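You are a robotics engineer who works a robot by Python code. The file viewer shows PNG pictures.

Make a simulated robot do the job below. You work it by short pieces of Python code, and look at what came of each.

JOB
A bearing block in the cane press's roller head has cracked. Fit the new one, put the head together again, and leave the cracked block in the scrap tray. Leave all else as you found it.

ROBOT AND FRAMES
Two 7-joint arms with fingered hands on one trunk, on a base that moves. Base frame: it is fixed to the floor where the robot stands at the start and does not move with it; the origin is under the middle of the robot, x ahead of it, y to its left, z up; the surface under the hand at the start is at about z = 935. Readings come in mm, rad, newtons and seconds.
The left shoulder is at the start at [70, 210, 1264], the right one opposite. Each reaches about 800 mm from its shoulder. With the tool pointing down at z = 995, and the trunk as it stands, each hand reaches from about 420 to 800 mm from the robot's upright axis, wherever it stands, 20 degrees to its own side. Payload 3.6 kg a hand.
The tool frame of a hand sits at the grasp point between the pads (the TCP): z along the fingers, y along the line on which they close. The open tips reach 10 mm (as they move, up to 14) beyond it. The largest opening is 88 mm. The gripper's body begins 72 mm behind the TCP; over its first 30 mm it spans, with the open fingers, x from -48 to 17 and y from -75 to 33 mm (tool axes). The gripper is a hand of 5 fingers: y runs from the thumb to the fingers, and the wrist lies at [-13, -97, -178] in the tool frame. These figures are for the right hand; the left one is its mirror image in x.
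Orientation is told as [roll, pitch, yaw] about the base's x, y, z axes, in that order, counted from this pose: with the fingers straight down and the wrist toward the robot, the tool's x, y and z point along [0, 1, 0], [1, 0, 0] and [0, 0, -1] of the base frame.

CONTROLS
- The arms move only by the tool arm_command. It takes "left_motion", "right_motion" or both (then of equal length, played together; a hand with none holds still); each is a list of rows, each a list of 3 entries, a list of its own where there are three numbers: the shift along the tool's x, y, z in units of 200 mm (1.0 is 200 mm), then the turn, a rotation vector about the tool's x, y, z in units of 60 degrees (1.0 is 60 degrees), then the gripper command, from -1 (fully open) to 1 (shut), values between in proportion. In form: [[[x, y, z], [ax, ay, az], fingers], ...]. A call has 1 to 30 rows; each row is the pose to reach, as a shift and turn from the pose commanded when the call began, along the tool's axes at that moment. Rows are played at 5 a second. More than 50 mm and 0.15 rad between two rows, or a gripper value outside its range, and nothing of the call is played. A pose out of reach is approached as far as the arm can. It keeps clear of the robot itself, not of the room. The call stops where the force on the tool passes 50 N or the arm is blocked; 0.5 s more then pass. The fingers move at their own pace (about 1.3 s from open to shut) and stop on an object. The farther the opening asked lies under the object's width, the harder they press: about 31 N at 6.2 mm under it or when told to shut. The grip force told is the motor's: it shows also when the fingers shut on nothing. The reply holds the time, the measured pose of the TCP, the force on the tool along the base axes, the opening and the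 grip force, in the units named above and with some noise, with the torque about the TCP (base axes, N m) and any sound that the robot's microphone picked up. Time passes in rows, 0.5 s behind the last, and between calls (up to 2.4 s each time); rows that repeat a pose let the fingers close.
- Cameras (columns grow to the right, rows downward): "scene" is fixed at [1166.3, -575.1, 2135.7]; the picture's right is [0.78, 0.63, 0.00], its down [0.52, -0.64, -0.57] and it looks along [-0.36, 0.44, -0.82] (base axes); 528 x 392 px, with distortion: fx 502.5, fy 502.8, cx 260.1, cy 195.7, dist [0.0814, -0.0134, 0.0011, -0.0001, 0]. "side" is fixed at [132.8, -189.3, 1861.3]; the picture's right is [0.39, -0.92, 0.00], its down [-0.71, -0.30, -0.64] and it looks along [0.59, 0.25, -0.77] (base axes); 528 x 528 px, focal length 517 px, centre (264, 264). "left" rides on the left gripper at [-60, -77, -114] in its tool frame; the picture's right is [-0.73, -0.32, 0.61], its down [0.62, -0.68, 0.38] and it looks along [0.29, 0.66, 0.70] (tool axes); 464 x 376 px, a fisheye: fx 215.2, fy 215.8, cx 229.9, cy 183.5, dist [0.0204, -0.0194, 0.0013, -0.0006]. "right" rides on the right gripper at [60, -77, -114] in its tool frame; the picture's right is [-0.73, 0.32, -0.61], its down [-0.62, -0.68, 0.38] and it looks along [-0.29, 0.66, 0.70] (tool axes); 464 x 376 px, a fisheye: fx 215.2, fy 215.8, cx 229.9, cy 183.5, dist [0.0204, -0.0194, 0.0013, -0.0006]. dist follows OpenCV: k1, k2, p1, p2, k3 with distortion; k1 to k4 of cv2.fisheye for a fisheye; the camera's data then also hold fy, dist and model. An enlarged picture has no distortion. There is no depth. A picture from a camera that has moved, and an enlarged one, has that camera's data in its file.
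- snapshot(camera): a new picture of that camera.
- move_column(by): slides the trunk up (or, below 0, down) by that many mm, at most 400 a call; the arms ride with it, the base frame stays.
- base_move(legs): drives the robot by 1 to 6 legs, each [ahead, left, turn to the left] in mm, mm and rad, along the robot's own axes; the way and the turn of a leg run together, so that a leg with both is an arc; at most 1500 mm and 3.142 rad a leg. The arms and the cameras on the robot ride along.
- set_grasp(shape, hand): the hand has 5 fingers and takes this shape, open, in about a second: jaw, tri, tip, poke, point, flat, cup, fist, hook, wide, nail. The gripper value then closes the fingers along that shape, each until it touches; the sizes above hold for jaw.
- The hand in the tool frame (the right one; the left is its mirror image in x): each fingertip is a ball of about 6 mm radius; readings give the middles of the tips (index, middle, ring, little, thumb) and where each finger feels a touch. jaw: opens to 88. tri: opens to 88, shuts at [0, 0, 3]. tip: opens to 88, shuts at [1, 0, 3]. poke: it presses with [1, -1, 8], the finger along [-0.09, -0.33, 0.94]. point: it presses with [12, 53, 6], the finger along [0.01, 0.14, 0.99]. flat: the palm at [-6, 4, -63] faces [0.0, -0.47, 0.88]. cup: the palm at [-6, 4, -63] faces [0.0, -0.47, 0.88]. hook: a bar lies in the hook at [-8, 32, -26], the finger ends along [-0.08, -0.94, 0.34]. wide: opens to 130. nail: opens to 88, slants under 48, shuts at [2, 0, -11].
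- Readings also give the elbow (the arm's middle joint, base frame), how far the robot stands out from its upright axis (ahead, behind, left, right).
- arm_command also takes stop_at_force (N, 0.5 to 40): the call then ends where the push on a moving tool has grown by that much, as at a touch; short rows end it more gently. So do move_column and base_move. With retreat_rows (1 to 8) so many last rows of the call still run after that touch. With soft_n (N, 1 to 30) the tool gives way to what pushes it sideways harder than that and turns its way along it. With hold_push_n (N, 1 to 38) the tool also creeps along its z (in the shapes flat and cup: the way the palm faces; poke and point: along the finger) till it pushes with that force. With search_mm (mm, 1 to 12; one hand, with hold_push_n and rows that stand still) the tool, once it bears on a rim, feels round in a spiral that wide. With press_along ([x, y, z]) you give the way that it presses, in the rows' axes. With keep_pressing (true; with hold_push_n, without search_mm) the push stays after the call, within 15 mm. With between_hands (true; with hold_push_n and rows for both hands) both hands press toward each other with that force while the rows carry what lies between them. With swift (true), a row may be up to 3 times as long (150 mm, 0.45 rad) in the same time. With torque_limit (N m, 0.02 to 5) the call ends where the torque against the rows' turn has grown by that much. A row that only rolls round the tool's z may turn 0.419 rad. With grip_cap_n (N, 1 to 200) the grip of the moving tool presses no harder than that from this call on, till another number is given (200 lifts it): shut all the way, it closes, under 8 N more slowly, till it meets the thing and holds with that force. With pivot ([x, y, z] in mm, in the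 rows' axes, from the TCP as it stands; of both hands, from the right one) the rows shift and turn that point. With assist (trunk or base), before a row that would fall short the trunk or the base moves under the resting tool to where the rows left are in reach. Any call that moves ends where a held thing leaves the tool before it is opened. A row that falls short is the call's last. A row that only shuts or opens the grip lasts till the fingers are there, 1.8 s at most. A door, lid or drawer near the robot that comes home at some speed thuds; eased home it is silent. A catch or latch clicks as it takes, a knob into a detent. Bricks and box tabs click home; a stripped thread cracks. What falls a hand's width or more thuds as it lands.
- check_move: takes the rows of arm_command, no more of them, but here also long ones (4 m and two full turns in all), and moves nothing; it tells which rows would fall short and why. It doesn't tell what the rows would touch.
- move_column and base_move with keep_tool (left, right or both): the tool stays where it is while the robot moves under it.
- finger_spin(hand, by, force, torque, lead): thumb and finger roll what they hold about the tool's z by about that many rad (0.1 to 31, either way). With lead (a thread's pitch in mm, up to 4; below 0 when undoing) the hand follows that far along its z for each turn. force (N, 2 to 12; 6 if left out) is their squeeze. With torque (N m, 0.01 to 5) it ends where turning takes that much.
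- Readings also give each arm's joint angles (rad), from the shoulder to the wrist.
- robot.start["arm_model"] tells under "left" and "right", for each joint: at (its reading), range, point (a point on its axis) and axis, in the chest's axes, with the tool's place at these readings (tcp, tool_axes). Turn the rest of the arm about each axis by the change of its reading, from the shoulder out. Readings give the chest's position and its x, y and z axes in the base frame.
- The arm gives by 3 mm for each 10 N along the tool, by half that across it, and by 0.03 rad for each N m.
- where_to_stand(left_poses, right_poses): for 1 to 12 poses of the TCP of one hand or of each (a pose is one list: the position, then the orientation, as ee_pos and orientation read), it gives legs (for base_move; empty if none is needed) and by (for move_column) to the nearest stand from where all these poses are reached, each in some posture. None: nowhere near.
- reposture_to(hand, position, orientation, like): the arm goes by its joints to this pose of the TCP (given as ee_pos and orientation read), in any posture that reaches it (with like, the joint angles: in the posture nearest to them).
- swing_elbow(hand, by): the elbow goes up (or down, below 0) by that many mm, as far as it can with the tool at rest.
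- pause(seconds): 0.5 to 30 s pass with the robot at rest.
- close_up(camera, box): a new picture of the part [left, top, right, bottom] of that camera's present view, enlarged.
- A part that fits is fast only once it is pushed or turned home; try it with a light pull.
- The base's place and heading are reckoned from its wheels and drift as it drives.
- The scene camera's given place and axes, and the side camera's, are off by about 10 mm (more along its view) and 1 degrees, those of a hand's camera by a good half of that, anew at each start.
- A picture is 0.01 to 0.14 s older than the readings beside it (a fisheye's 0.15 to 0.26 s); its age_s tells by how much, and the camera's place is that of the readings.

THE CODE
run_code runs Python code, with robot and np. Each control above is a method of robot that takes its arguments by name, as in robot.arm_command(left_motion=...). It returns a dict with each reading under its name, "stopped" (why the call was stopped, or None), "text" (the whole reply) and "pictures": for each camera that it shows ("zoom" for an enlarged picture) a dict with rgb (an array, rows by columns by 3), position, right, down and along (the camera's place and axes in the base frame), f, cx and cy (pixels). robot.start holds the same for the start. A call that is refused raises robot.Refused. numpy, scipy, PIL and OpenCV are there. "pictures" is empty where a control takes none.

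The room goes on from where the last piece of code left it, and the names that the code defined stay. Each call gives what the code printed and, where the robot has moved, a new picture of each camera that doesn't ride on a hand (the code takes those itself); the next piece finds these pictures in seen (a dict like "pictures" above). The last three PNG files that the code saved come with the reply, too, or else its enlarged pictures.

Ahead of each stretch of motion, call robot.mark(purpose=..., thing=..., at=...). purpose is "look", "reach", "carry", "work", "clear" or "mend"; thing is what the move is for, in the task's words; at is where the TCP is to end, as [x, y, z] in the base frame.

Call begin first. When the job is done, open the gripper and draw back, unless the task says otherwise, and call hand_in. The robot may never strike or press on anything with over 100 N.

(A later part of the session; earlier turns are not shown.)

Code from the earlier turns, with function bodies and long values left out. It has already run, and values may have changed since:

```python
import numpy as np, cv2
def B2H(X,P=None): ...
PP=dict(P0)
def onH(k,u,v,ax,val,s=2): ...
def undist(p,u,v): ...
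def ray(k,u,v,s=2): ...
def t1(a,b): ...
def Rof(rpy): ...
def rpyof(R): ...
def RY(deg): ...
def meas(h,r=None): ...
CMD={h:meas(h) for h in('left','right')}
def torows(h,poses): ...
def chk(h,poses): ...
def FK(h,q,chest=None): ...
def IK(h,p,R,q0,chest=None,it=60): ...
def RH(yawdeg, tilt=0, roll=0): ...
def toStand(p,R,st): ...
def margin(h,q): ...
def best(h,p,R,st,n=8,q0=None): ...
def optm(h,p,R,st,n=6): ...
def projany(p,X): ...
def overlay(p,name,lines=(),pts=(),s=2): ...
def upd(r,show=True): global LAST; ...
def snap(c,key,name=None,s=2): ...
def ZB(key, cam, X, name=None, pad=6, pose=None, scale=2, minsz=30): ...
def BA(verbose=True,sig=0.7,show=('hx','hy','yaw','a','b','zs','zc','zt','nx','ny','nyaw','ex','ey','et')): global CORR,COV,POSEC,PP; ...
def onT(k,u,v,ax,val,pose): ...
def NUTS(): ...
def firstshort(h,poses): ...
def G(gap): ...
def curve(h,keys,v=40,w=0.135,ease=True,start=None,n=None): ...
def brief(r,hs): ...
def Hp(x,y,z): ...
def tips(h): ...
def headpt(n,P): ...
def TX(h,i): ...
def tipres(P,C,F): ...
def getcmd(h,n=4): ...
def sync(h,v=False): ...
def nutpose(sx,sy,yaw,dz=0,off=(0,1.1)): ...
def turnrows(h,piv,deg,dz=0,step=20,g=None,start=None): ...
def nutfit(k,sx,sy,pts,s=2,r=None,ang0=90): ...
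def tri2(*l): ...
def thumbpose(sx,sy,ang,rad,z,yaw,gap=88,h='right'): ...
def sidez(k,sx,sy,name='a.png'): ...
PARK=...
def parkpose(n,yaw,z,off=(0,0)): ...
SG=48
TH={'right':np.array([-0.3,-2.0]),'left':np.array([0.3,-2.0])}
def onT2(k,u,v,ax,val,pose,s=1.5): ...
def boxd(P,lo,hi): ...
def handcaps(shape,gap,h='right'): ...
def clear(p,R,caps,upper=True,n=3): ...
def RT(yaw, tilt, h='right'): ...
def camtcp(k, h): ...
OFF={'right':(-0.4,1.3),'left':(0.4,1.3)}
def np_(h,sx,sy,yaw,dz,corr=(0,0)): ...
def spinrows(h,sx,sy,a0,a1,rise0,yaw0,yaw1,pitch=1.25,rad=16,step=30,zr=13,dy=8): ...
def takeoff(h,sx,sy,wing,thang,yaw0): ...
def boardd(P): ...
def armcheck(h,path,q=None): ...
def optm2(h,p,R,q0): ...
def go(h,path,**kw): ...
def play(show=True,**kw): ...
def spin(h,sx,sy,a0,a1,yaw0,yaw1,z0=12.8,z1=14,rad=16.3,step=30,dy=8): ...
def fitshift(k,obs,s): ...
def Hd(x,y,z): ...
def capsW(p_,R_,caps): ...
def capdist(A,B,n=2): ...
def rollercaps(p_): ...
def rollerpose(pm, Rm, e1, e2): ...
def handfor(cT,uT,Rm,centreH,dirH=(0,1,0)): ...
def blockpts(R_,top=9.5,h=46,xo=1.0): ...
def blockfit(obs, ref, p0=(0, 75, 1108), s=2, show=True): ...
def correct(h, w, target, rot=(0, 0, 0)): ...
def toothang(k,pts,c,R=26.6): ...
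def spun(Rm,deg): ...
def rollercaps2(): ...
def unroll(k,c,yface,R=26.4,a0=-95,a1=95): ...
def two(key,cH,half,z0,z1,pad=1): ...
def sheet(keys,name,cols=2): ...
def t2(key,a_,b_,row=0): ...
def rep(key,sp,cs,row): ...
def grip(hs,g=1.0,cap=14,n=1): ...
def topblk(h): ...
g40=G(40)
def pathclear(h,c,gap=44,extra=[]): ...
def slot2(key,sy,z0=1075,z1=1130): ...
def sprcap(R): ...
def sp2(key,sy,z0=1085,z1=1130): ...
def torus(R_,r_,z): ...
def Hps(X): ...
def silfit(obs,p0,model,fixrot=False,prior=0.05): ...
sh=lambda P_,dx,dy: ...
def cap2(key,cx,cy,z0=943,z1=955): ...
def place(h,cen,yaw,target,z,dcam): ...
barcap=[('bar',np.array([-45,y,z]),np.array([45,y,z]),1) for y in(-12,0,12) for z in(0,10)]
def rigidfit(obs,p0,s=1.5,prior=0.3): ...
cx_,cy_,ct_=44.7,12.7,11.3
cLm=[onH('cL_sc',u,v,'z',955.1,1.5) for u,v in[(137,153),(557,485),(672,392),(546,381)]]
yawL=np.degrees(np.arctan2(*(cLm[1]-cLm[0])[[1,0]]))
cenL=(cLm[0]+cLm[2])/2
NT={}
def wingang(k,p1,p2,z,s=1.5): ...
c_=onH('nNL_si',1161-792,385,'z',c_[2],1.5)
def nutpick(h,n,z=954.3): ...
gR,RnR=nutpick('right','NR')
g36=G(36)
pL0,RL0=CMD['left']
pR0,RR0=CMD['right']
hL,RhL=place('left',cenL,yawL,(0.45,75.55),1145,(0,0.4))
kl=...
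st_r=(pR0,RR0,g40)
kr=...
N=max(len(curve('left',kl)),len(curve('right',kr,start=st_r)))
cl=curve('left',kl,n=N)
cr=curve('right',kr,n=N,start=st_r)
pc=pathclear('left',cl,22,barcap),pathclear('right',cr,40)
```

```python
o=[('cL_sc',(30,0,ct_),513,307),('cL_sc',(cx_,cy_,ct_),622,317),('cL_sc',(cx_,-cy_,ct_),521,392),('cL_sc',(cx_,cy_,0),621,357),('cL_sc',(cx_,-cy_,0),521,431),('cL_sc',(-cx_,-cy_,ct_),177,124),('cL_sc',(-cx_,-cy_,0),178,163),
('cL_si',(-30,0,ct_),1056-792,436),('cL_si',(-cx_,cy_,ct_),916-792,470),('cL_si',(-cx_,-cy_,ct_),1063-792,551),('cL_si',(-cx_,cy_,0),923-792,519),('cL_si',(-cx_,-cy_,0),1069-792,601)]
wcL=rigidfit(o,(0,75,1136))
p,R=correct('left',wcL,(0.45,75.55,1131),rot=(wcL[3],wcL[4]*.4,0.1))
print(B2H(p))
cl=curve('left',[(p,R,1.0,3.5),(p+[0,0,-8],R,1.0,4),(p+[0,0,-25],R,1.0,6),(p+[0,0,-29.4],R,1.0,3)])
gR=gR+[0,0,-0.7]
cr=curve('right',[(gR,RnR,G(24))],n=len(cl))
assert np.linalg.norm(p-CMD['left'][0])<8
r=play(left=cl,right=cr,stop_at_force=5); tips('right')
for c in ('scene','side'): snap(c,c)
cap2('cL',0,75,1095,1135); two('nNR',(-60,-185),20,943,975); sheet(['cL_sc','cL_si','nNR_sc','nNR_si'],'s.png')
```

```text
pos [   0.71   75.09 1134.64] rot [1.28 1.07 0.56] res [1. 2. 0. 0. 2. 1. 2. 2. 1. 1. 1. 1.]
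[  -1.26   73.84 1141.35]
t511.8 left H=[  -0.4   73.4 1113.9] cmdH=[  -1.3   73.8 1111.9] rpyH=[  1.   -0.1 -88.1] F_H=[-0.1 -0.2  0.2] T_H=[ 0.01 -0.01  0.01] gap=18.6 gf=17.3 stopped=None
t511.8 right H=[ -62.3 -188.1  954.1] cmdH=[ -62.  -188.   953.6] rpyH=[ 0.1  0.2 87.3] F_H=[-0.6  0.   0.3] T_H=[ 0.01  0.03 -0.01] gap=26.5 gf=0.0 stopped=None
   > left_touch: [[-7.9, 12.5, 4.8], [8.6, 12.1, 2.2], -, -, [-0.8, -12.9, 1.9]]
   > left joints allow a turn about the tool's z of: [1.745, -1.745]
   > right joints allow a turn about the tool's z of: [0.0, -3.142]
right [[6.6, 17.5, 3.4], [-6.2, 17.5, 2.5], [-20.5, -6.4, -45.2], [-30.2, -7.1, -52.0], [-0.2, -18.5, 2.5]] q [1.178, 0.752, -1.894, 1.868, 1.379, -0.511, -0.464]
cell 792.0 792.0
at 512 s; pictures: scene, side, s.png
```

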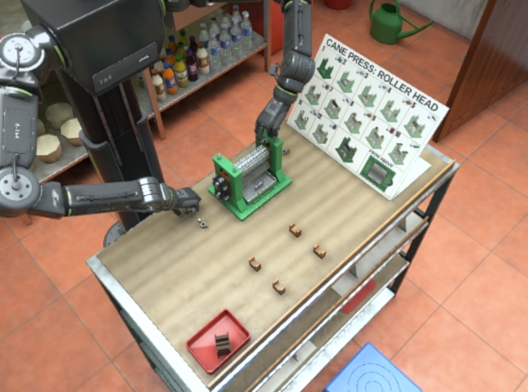

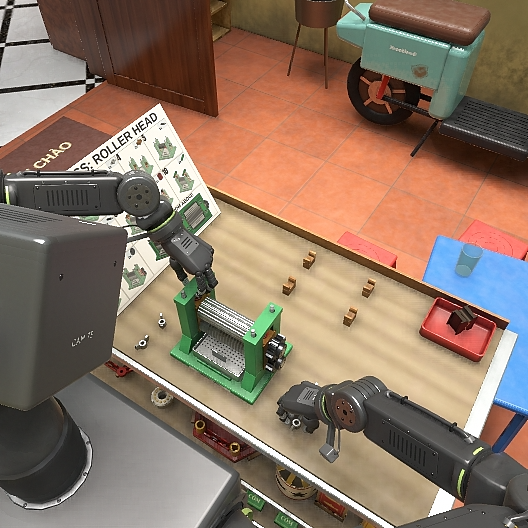

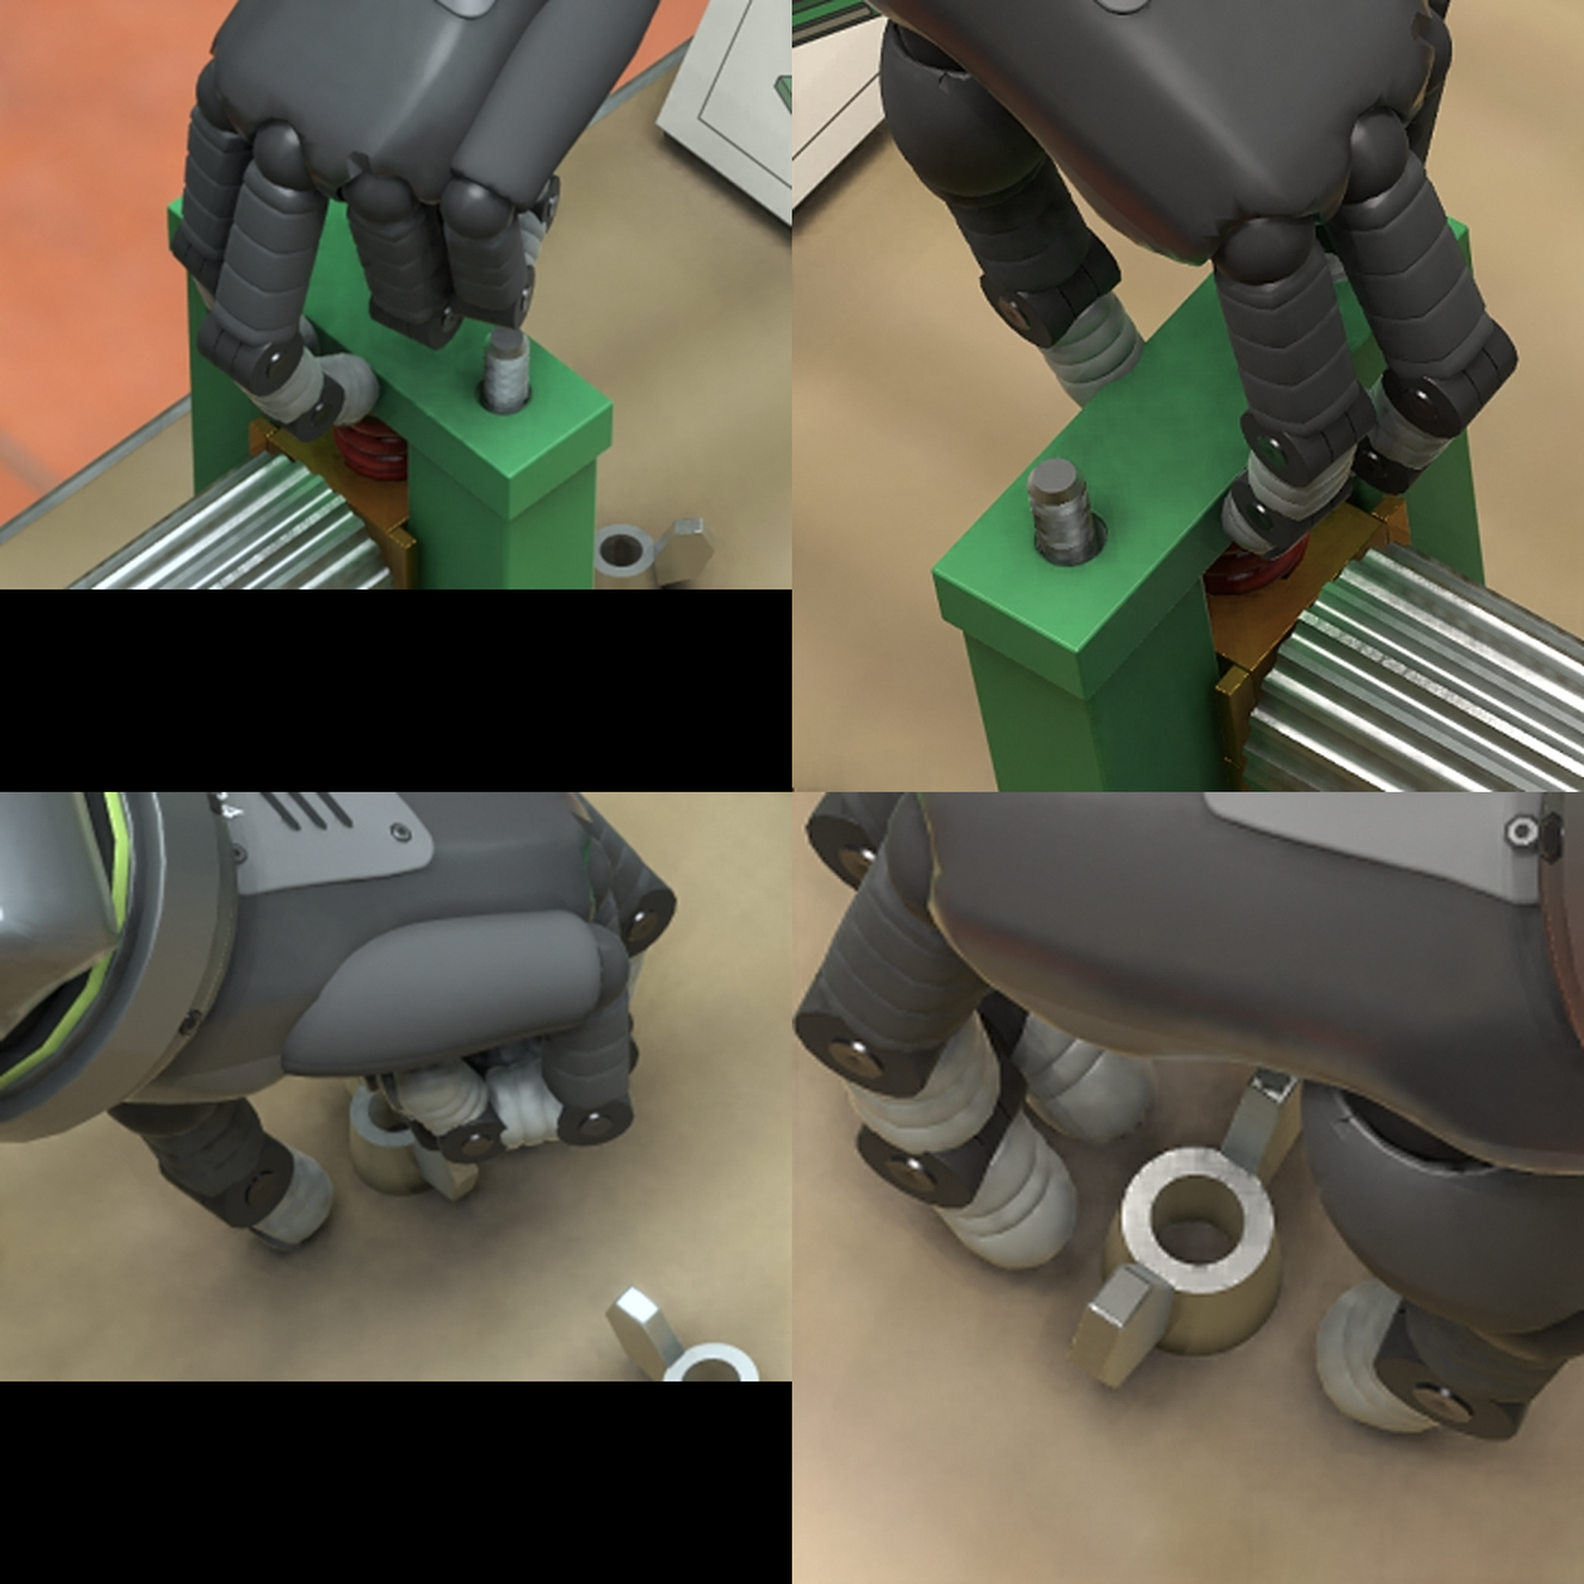

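```python
gR=gR+[0,0,-0.7]
robot.mark(purpose='reach',thing='wing nut (near right)',at=[float(x) for x in gR])
r=play(left=[(CMD['left'][0],CMD['left'][1],g40)],right=[(gR,RnR,G(24))],grip_cap_n=200)
r=grip(['right'],1.0,10); tips('right')
for c in ('scene','side'): snap(c,c)
two('nNR',(-60,-185),16,943,968); sheet(['nNR_sc','nNR_si'],'s.png')
ZB('kR_h','right',[Hp(-60+x,-186+y,z) for x in(-22,22) for y in(-18,18) for z in(943,968)],'r.png',scale=1.5)
```

```text
t513.5 left H=[  -0.3   74.6 1112.4] cmdH=[  -1.3   73.8 1111.9] rpyH=[  1.   -0.1 -88.1] F_H=[ 0.1 -0.8 -0.1] T_H=[ 0.01 -0.01 -0.01] gap=39.7 gf=0.1 stopped=None
t513.5 right H=[ -62.2 -189.   953.8] cmdH=[ -62.  -188.   952.9] rpyH=[ 0.   0.2 87.3] F_H=[ 0.9 -0.7  4.1] T_H=[ 0.03 -0.02 -0.03] gap=21.9 gf=0.1 stopped=None
   > right_touch: [[9.3, 19.1, 9.8], [-11.7, 16.6, 10.1], -, -, -]
   > left joints allow a turn about the tool's z of: [1.745, -1.745]
   > right joints allow a turn about the tool's z of: [0.0, -3.142]
t514.4 right H=[ -62.1 -188.8  954.2] cmdH=[ -62.  -188.   952.9] rpyH=[-0.   0.3 87.3] F_H=[ 0.2 -0.1  4.2] T_H=[-0.    0.01  0.02] gap=4.1 gf=8.0 stopped=None
   > left_mean force: [-0.04, -0.13, -0.05]
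   > right_mean force: [-0.21, -0.95, 4.47]
   > right_touch: [[5.1, 6.4, 5.9], [-5.3, 5.5, 5.8], -, -, [0.8, -11.8, 6.8]]
   > right joints allow a turn about the tool's z of: [0.0, -3.142]
right [[8.8, 7.3, 3.8], [-7.2, 8.9, 3.5], [-20.7, -6.0, -47.2], [-30.2, -7.1, -52.0], [-0.6, -13.8, 2.5]] q [1.18, 0.752, -1.892, 1.868, 1.382, -0.515, -0.466]
cell 792.0 792.0
at 514 s; pictures: scene, side, s.png, r.png
```

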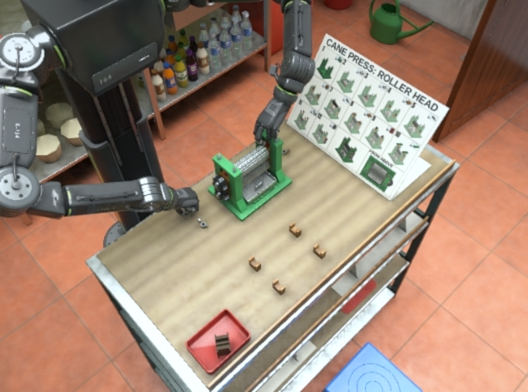

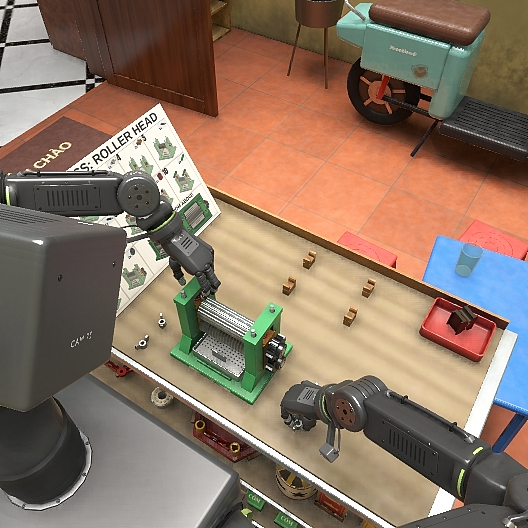

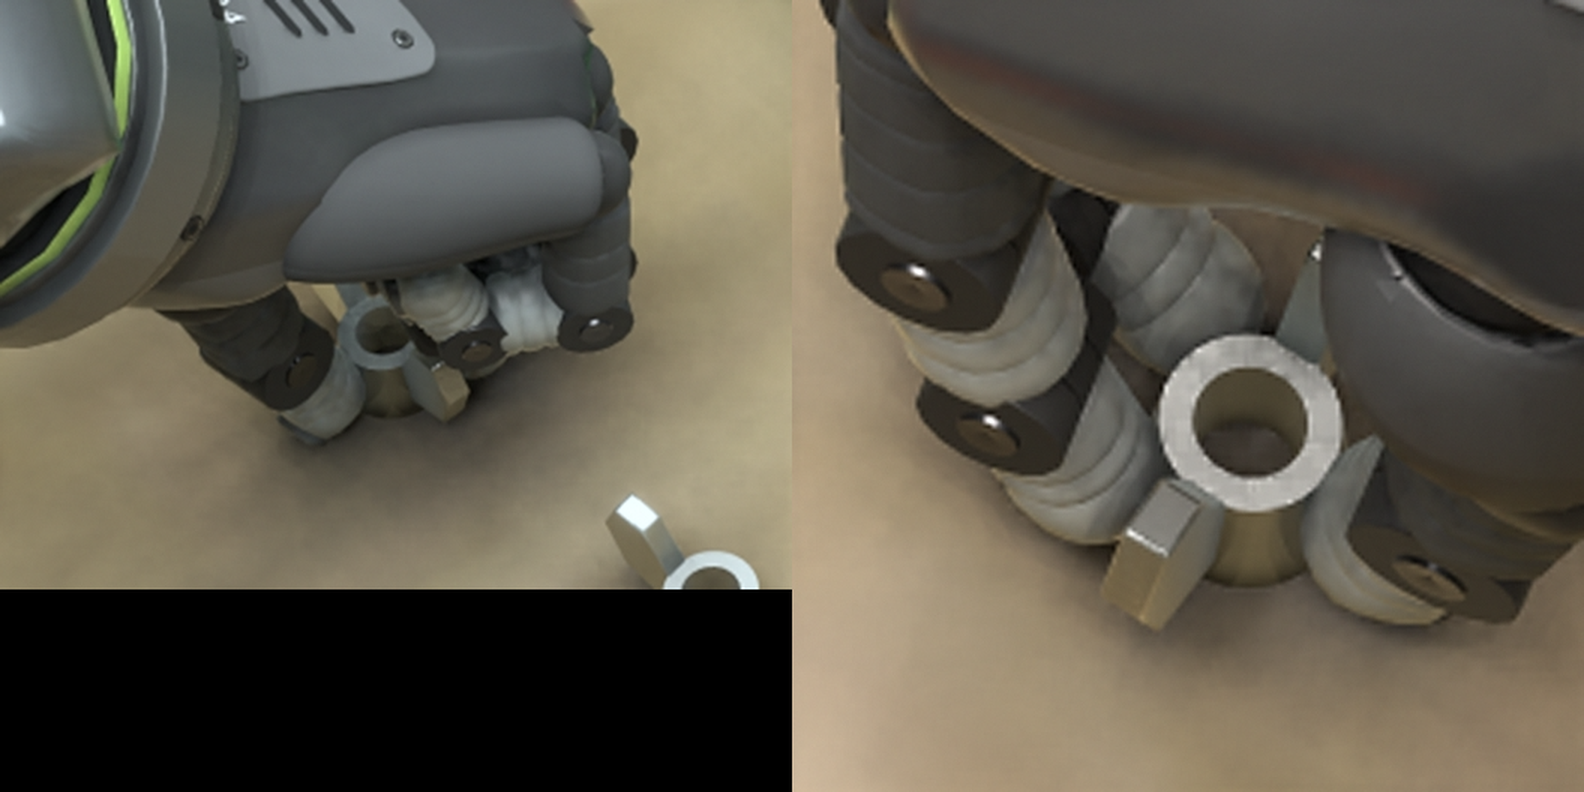

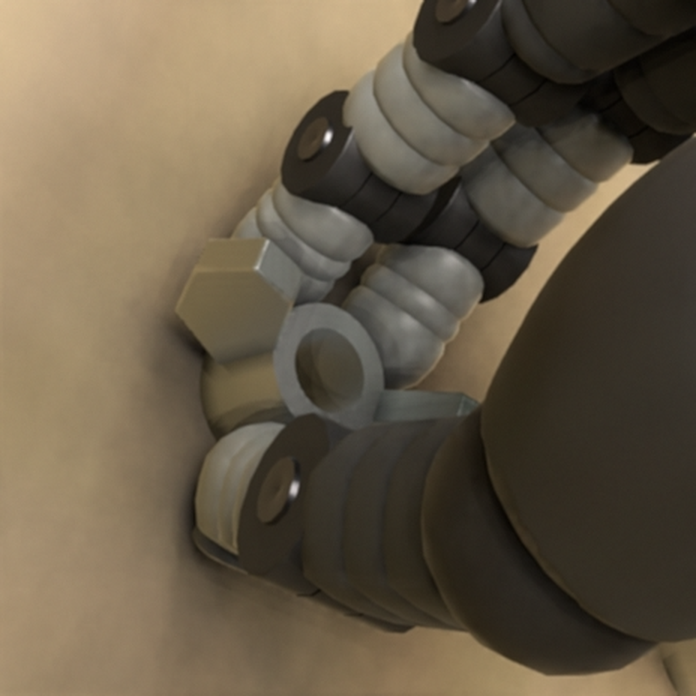

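```python
STUD={'NR':(-29.67,-74.3),'FR':(30.39,-74.2),'NL':(-29.5,75.55),'FL':(30.4,75.6)}
DC={'right':np.array([-0.5,1.0]),'left':np.array([0.3,0.9])}   # camera minus arm at the head
NO={'right':np.array([0.2,-1.2]),'left':np.array([-0.2,-1.2])} # nut axis in the tool frame
def studpose(h,n,yaw,z):
    R=RH(yaw); return Hp(*(np.array(STUD[n])-DC[h]),z)-R@np.array([*NO[h],0]),R
hR,RhR=studpose('right','NR',150,1142.5)
gL,RnL=nutpick('left','NL',954.0)
pL0,RL0=CMD['left']; pR0,RR0=CMD['right']
kr=[(pR0+[0,0,22],None,1.0,12),(Hp(-58,-175,1050),RH(104),1.0),(Hp(-42,-125,1145),RH(132),1.0),(hR+Hd(-1,-4,12),RH(148),1.0,30),(hR,RhR,1.0,12)]
kl=[(pL0+[0,0,22],None,g40,20),(Hp(-8,95,1152),RH(-90),g40),(Hp(-62,152,1122),RnL,g36),(gL+[0,0,75],RnL,g36),(gL+[0,0,14],RnL,G(32),30),(gL,RnL,G(30),8)]
N=max(len(curve('left',kl)),len(curve('right',kr)))
cl=curve('left',kl,n=N); cr=curve('right',kr,n=N)
pc=pathclear('left',cl,40),pathclear('right',cr,8); print(N,pc)
print(armcheck('left',cl),armcheck('right',cr),firstshort('left',cl),firstshort('right',cr))
full=cr+[(*studpose('right','NR',y_,1130),1.0) for y_ in range(150,39,-8)]
print(armcheck('right',full))
```

```text
14 ([('ring-stud', 13.3), ('mid-stud', 25.0), ('index-stud', 16.9), ('mid-stud', 18.8), ('mid-stud', 32.2), ('mid-post', 35.6), ('mid-post', 39.2), ('mid-post', 45.7), ('mid-post', 47.0), ('mid-base', 37.7), ('index-table', 18.0), ('index-table', 8.1), ('index-table', 1.9), ('index-table', 1.0)], [('index-table', 1.9), ('index-table', 11.9), ('index-table', 26.9), ('mid-lowgear', 44.3), ('ring-gear', 36.7), ('little-gear', 33.4), ('mid-gear', 40.7), ('ring-stud', 38.2), ('mid-stud', 36.4), ('mid-stud', 28.8), ('mid-stud', 17.2), ('mid-stud', 17.7), ('thumb-stud', 13.5), ('thumb-stud', 7.5)])
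board 45 cam 55 head 122 margin 0.29 err 0.001 board 463 cam 517 head 121 margin 0.14 err 0.001 (None, 'ok') (None, 'ok')
board 457 cam 438 head 121 margin 0.13 err 0.001
at 514 s; pictures: scene, side
```

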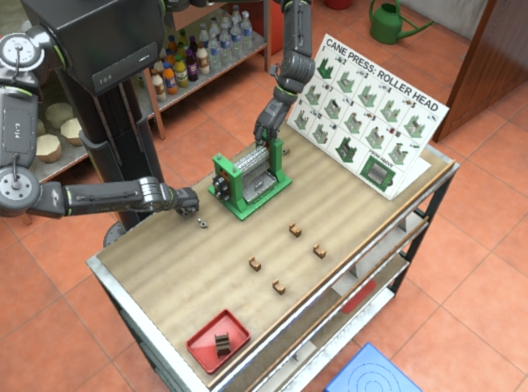

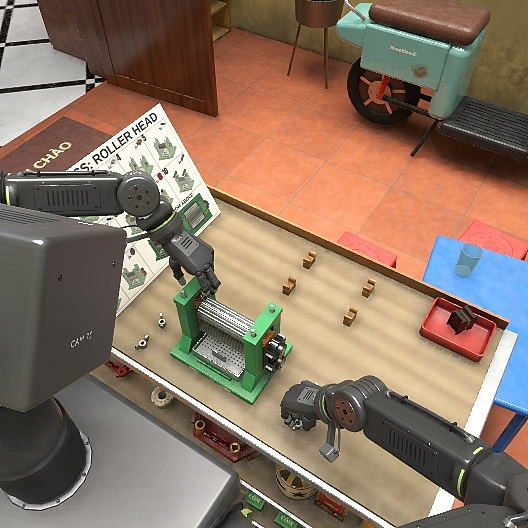

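```python
hR,RhR=studpose('right','NR',145,1142.5)
kr=[(pR0+[0,0,22],None,1.0,12),(Hp(-58,-175,1050),RH(103),1.0),(Hp(-42,-125,1145),RH(129),1.0),(hR+Hd(-1,-4,12),RH(143),1.0,30),(hR,RhR,1.0,12)]
cr=curve('right',kr,n=N)
robot.mark(purpose='carry',thing='wing nut (near right)',at=[float(x) for x in hR-[0,0,13]])
r=play(left=cl,right=cr); tips('left'); tips('right')
def nutview(key,n,z0=1113,z1=1155,half=20):
    for c in ('scene','side'): snap(c,c)
    two(key,STUD[n],half,z0,z1); sheet([key+'_sc',key+'_si'],'s.png')
    h='right' if n[1]=='R' else 'left'
    ZB(key+'_h',h,[Hp(STUD[n][0]+x,STUD[n][1]+y,z) for x in(-half,half) for y in(-half,half) for z in(z0,z1)],'r.png',scale=1.5)
nutview('v','NR')
```

```text
t518.9 left H=[-85.5 160.7 954.8] cmdH=[-86.  162.3 954. ] rpyH=[  0.1   0.2 -94.8] F_H=[ 1.1 -0.5 -1.1] T_H=[-0.03 -0.01  0.02] gap=31.6 gf=0.1 stopped=None
t518.9 right H=[ -31.1  -73.2 1141.7] cmdH=[ -30.   -74.4 1142.5] rpyH=[  0.1   0.  145.2] F_H=[ 0.6 -0.2  1.1] T_H=[0.   0.   0.02] gap=7.1 gf=6.7 stopped=None
   > right_touch: [[3.4, 5.8, 4.1], [-6.0, 6.0, 4.0], -, -, [-0.2, -7.2, 3.0]]
   > left joints allow a turn about the tool's z of: [2.793, -0.524]
   > right joints allow a turn about the tool's z of: [1.047, -0.524]
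left [[-5.9, 21.9, 2.8], [8.6, 22.1, 3.4], [21.2, -6.7, -46.5], [32.0, -6.5, -51.5], [0.9, -22.2, 1.8]] q [1.066, 1.264, -1.763, 1.775, 2.058, -0.766, -1.574]
right [[7.2, 8.1, 2.7], [-8.4, 8.6, 3.0], [-21.0, -3.6, -55.4], [-30.4, -5.7, -59.4], [-0.2, -10.8, 2.6]] q [1.511, 0.253, -1.655, 1.475, 2.162, -1.328, -1.424]
cell 792.0 792.0
at 519 s; pictures: scene, side, s.png, r.png
```

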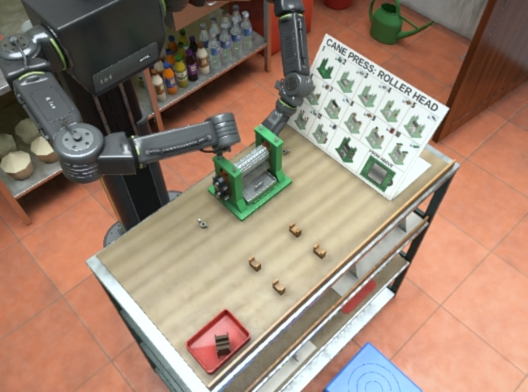

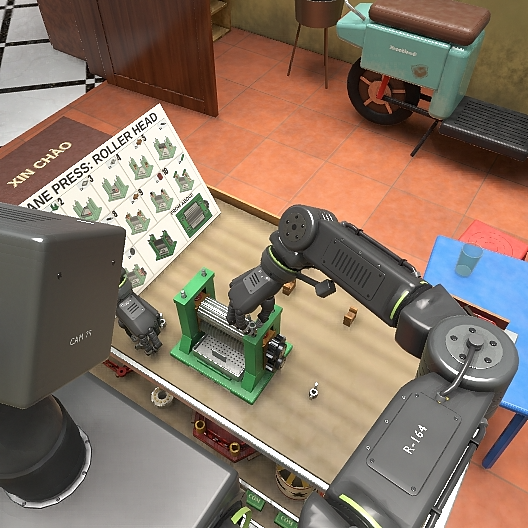

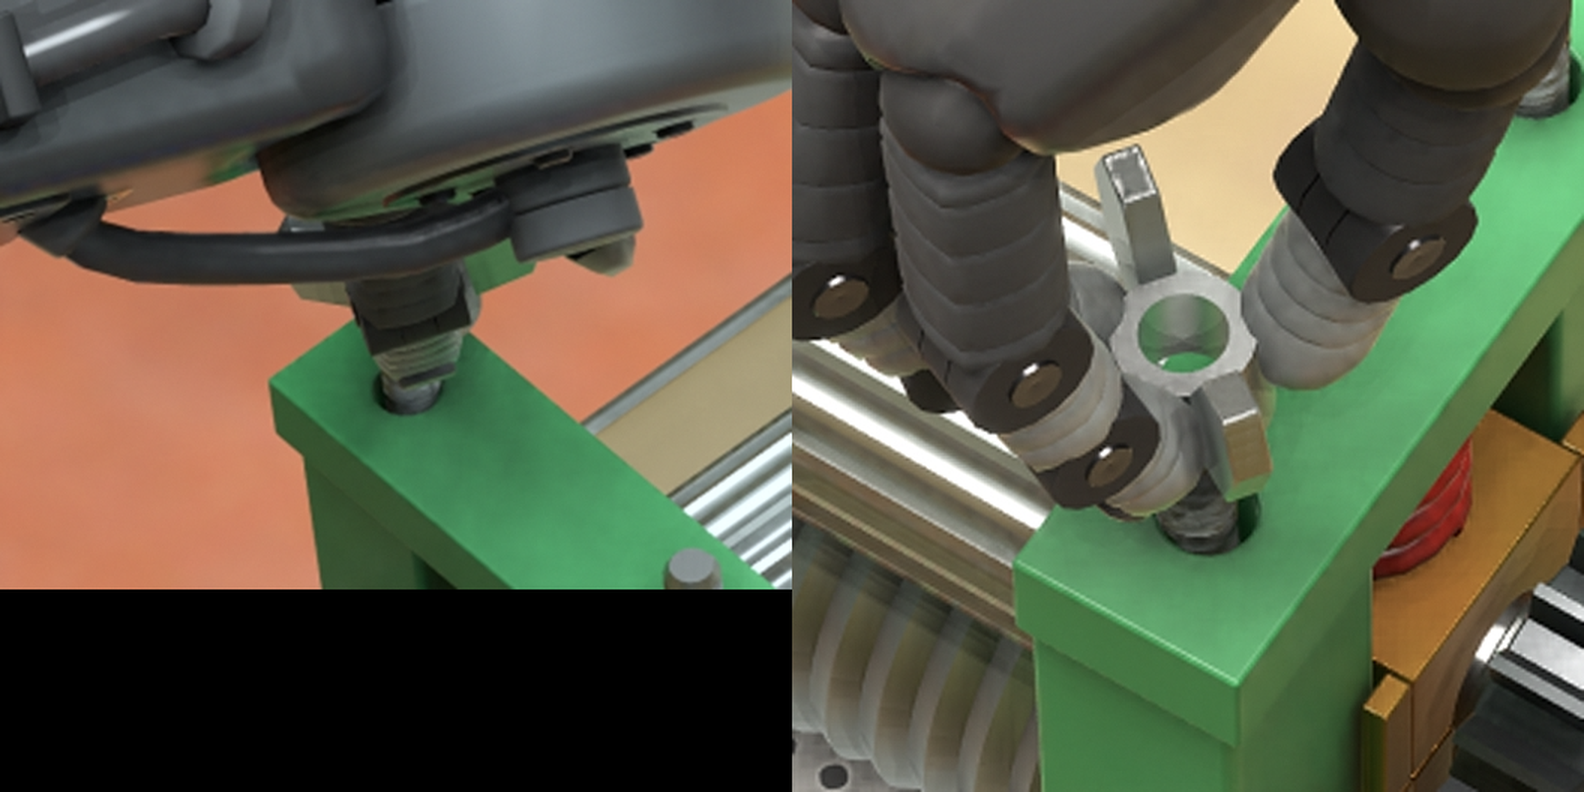

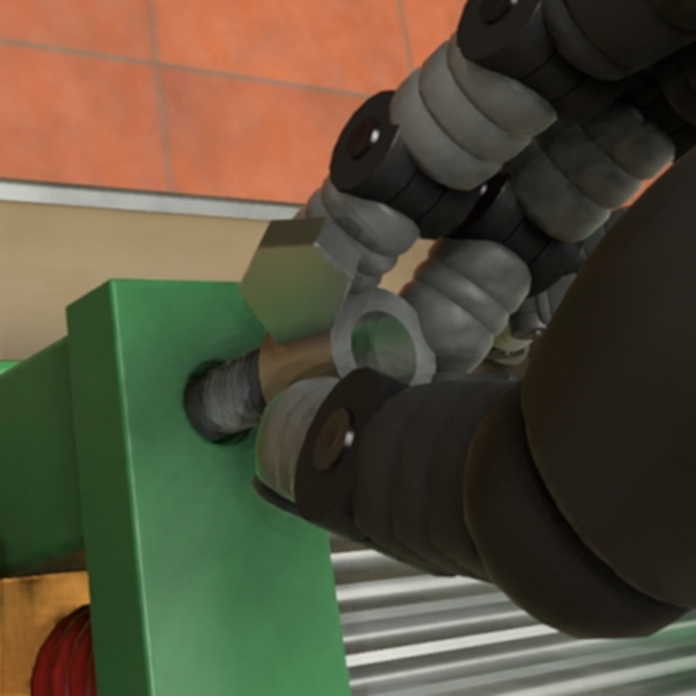

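```python
for z in (1142.5,1143.3,1144): print(z,onH('v_si',1184-792,334,'z',z,1.5))
print(wingang('v_si',(1128-792,172),(1231-792,400),1151.6))
# hand camera, with its offset taken from the cap's corners and hole
for nm,(u,v) in dict(c1=(111,280),hole=(222,402)).items(): print(nm,onH('v_h',u,v,'z',1113.5,1.5))
print([onH('v_si',u-792,v,'z',1113.5,1.5).round(1) for u,v in[(1015,562),(1238,683)]])
print(tri2(('v_si',1184-792,334,1.5),('v_h',384,345,1.5)),tri2(('v_si',1238-792,683,1.5),('v_h',111,280,1.5)))
```

```text
1142.5 [ -29.12  -72.99 1142.5 ]
1143.3 [ -29.55  -73.29 1143.3 ]
1144 [ -29.93  -73.56 1144.  ]
(54.3, array([ -29.7,  -73. , 1151.6]), 13.7)
c1 [ -43.92  -88.97 1113.5 ]
hole [ -29.47  -75.79 1113.5 ]
[array([ -44. ,  -62.7, 1113.5]), array([ -43.6,  -88.1, 1113.5])]
(array([ -28.84,  -72.94, 1141.52]), [0.35, 0.35]) (array([ -43.83,  -88.62, 1113.66]), [0.4, 0.4])
at 519 s; pictures: none, as the robot has not moved
```

```python
p=hR+Hd(-0.4,-1.15,0)
cr=[(p+[0,0,z],RhR,1.0) for z in(-1.5,-4,-7,-10,-12.5,-14,-15.2)]
r=play(right=cr,stop_at_force=3); tips('right')
nutview('v','NR',1110,1142)
```

```text
t520.9 right H=[ -31.   -75.8 1131. ] cmdH=[ -30.7  -75.8 1130. ] rpyH=[  0.1   0.  145.2] F_H=[-0.9 -0.9  0.4] T_H=[-0.01 -0.    0.  ] gap=6.4 gf=8.9 stopped=stopped in row 7 (right hand): the force on the tool changed by as much as was asked; the commanded pose now lies on the row's line, as far along as the tool got
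   > right_touch: [[4.8, 4.8, 4.4], [-5.5, 6.7, 5.2], -, -, [-1.8, -6.9, 3.2]]
   > right joints allow a turn about the tool's z of: [1.047, -0.698]
   > stopped in row 7 (right hand): the force on the tool changed by as much as was asked; the commanded pose now lies on the row's line, as far along as the tool got
right [[8.0, 6.6, 3.3], [-7.9, 9.9, 3.0], [-21.0, -3.6, -55.4], [-30.4, -5.7, -59.4], [-0.7, -11.1, 3.2]] q [1.487, 0.255, -1.66, 1.473, 2.143, -1.319, -1.435]
cell 792.0 792.0
at 521 s; pictures: scene, side, s.png, r.png
```

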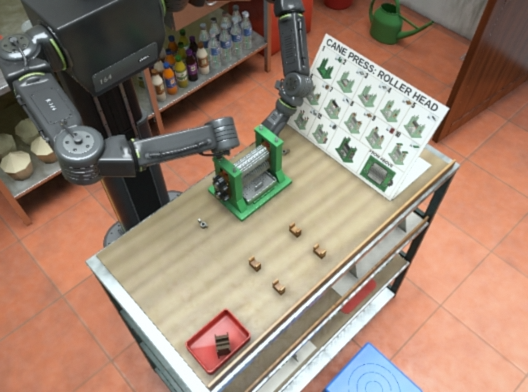

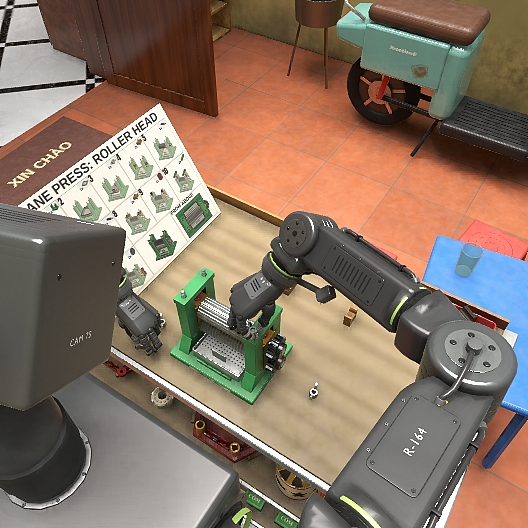

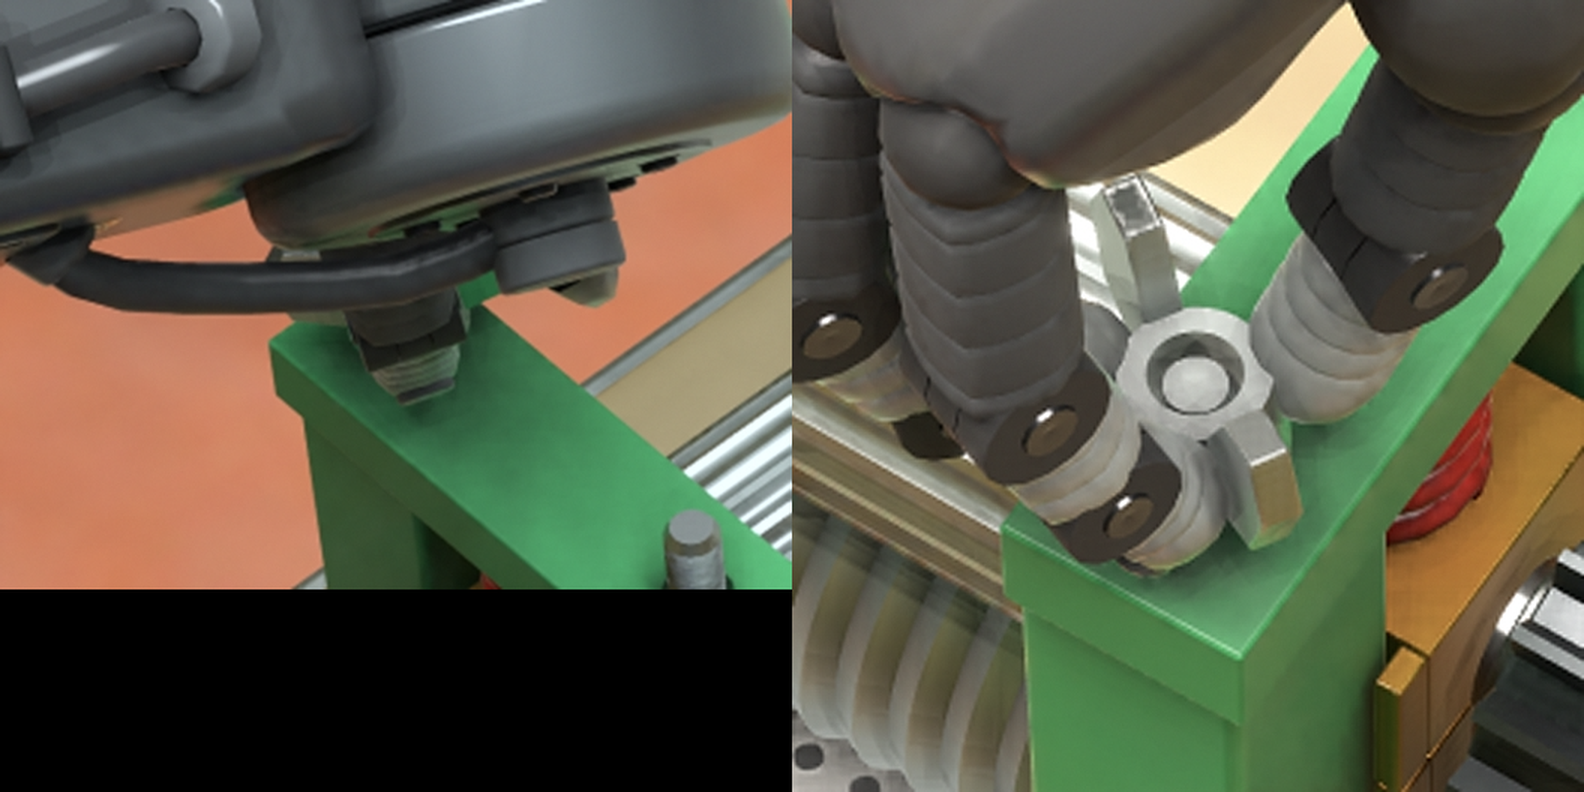

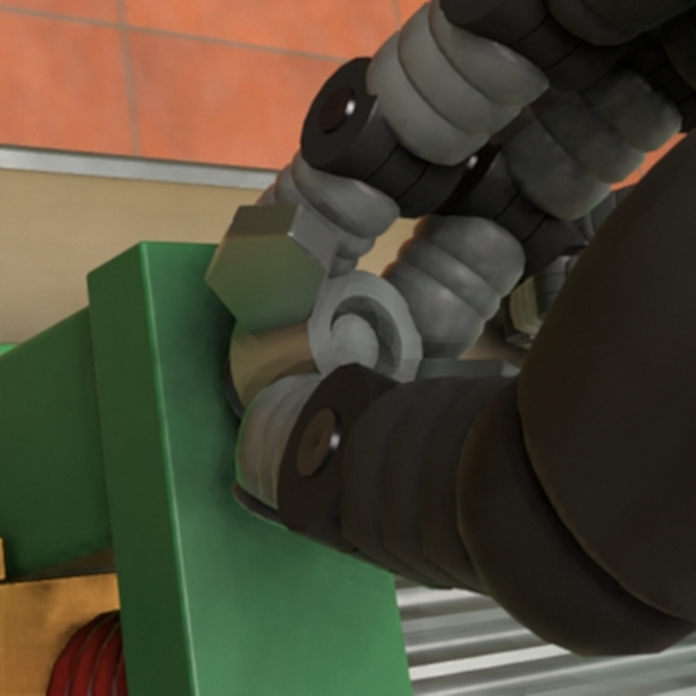

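```python
rows=turnrows('right',(-0.8,0.6),-100,0,step=15)
print(len(rows),firstshort('right',rows))
robot.mark(purpose='work',thing='wing nut (near right)',at=[float(x) for x in rows[-1][0]])
r=play(right=rows,hold_push_n=3,torque_limit=0.25); tips('right')
nutview('v','NR',1110,1142)
```

```text
8 (None, 'ok')
t523.2 right H=[ -32.2  -74.3 1129.8] cmdH=[ -31.3  -74.6 1128.7] rpyH=[ 0.   0.  45.1] F_H=[-0.6  1.7  3.7] T_H=[-0.01 -0.04  0.05] gap=7.2 gf=9.6 stopped=None
   > right_touch: [[4.5, 4.4, 4.6], [-4.1, 7.0, 7.0], -, -, [-1.1, -6.7, 3.1]]
   > right joints allow a turn about the tool's z of: [1.92, -2.443]
right [[7.3, 7.4, 4.0], [-7.0, 10.4, 2.8], [-21.0, -3.6, -55.4], [-30.4, -5.7, -59.4], [-1.9, -10.9, 1.6]] q [1.588, 0.44, -1.813, 2.131, 0.86, -1.014, 1.14]
cell 792.0 792.0
at 523 s; pictures: scene, side, s.png, r.png
```

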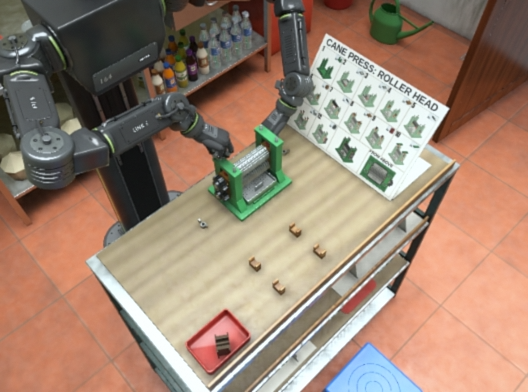

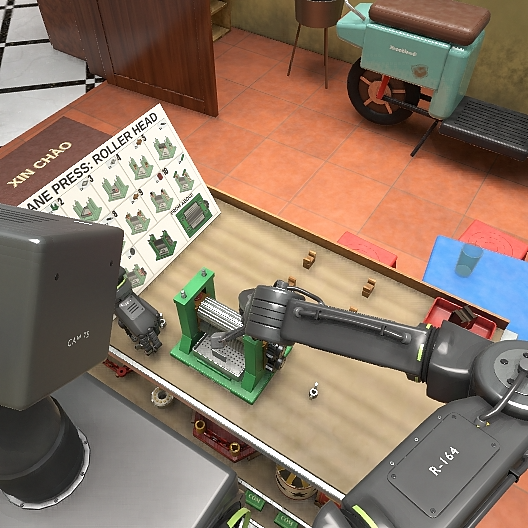

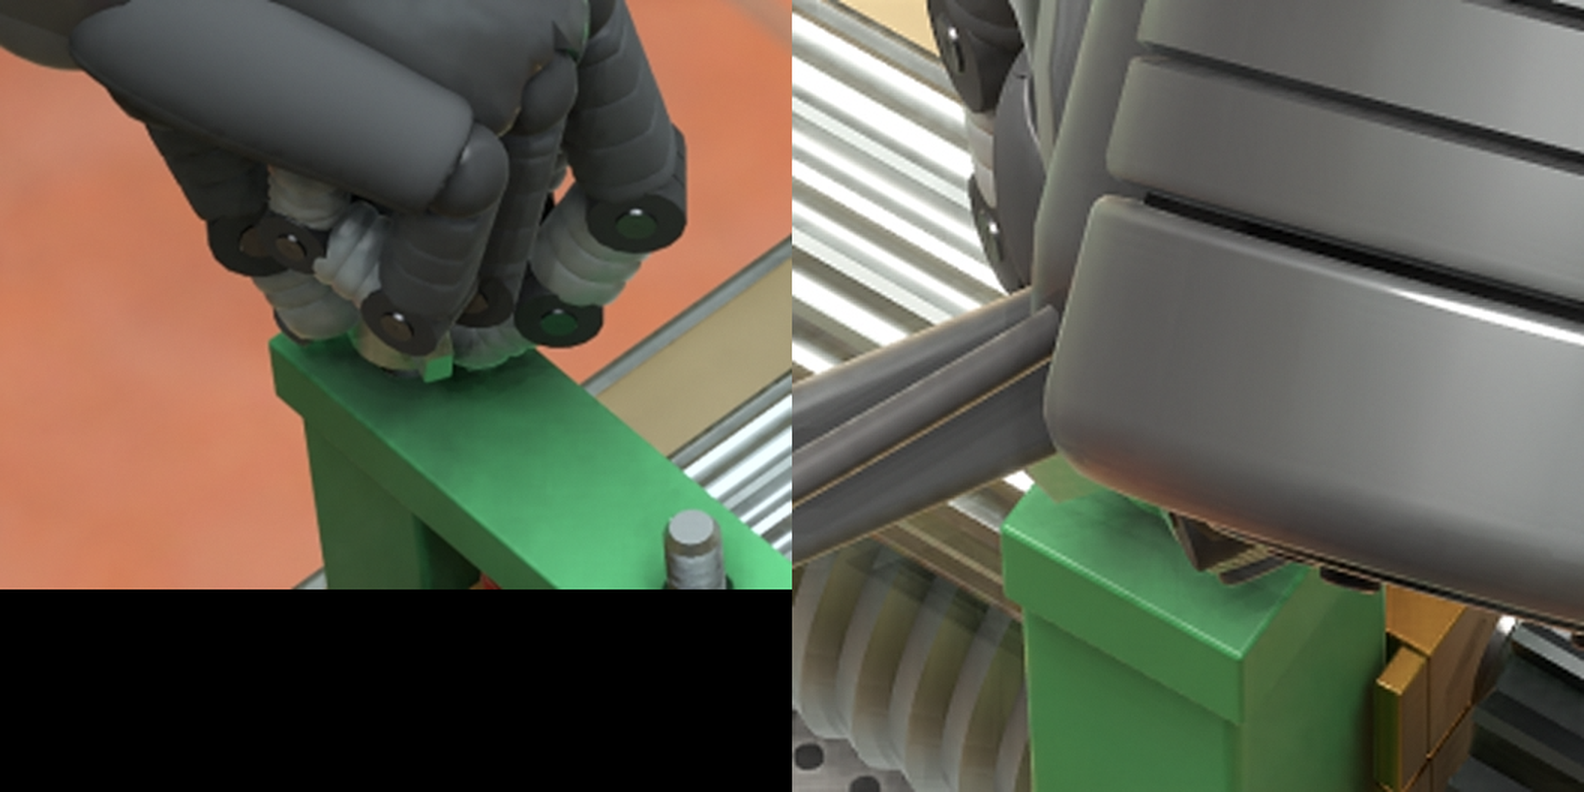

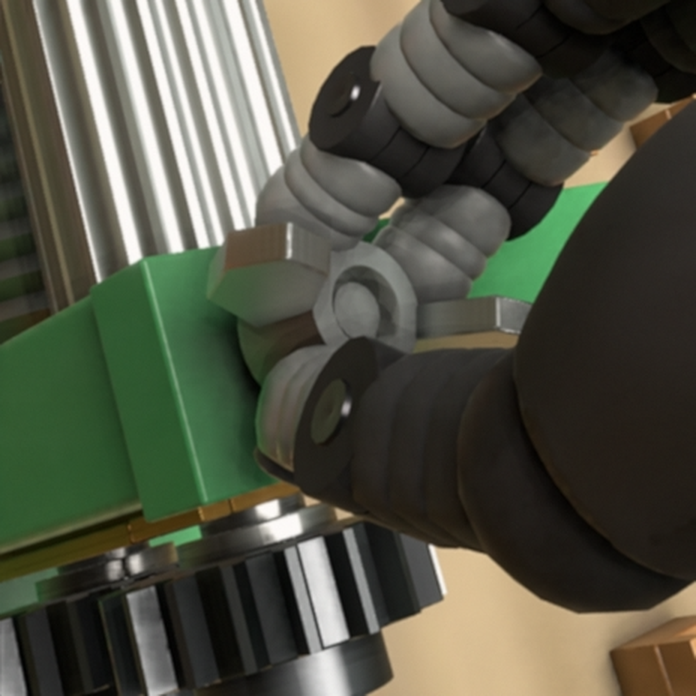

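```python
HS={'R':Hd(0.35,0.7,0),'L':Hd(0.45,0.55,0)}   # creep of the head since the thumb's offset was found
SXY={'NR':(-1,-1),'FR':(1,-1),'NL':(-1,1),'FL':(1,1)}
def tp(n,ang,rad,z,yaw,gap=None):
    h='right' if n[1]=='R' else 'left'; p,R,g=thumbpose(*SXY[n],ang,rad,z,yaw,gap=gap or SG,h=h); return (p+HS[n[1]],R,g)
def circ(n,a0,a1,yaw0,yaw1,z0,z1,rad=16,step=30,dy=8,ease=True):
    k=int(round(abs(a1-a0)/step)); w_=np.ones(k+(1 if ease else 0))
    if ease: w_[0]=w_[-1]=.5
    u=np.cumsum(w_)/w_.sum()
    return [tp(n,a0+(a1-a0)*t,rad,z0+(z1-z0)*t,yaw0+np.clip(yaw1-yaw0,-dy*(i+1),dy*(i+1))) for i,t in enumerate(u)]
sync('right',True)
p0_,R0_=CMD['right']
r=play(right=[(p0_,R0_,G(SG))],grip_cap_n=200)
rows=[tp('NR',222,22,1128,49),tp('NR',210,17,1127.8,55)]+circ('NR',210,210-30-720+30,55,90,1127.8,1127.3,ease=False)
THA={'NR':210-720}
print(len(rows),firstshort('right',rows))
r=play(right=rows); tips('right')
nutview('v','NR',1110,1142)
```

```text
sync right cmd-est [ -31.3  -74.6 1128.7] mine [ -31.3  -74.6 1128.7] meas [ -32.2  -74.3 1129.8]
t525.2 right H=[ -32.   -74.2 1129.7] cmdH=[ -31.3  -74.6 1128.7] rpyH=[-0.   0.1 45.1] F_H=[ 0.5  0.2 -0.1] T_H=[ 0.01 -0.02 -0.03] gap=46.8 gf=0.1 stopped=None
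   > left_mean force: [-0.08, 0.0, -0.03]
   > right_mean force: [-0.25, 0.39, 0.01]
   > right joints allow a turn about the tool's z of: [1.92, -2.443]
26 (None, 'ok')
t531.1 right H=[ -42.9  -52.  1128.3] cmdH=[ -43.8  -50.3 1128.5] rpyH=[ 0.1  0.1 90.2] F_H=[ 2.9 -1.  -0.3] T_H=[-0.02 -0.    0.05] gap=52.4 gf=0.0 stopped=None
   > right_touch: [-, -, -, -, [1.5, -31.5, 3.3]]
   > right joints allow a turn about the tool's z of: [2.443, -1.571]
right [[8.2, 30.3, 3.3], [-6.8, 30.8, 2.7], [-20.9, -6.2, -45.4], [-29.9, -7.1, -51.7], [0.4, -35.3, 3.7]] q [1.576, 0.412, -1.789, 1.904, 1.573, -0.723, -0.115]
cell 792.0 792.0
at 532 s; pictures: scene, side, s.png, r.png
```

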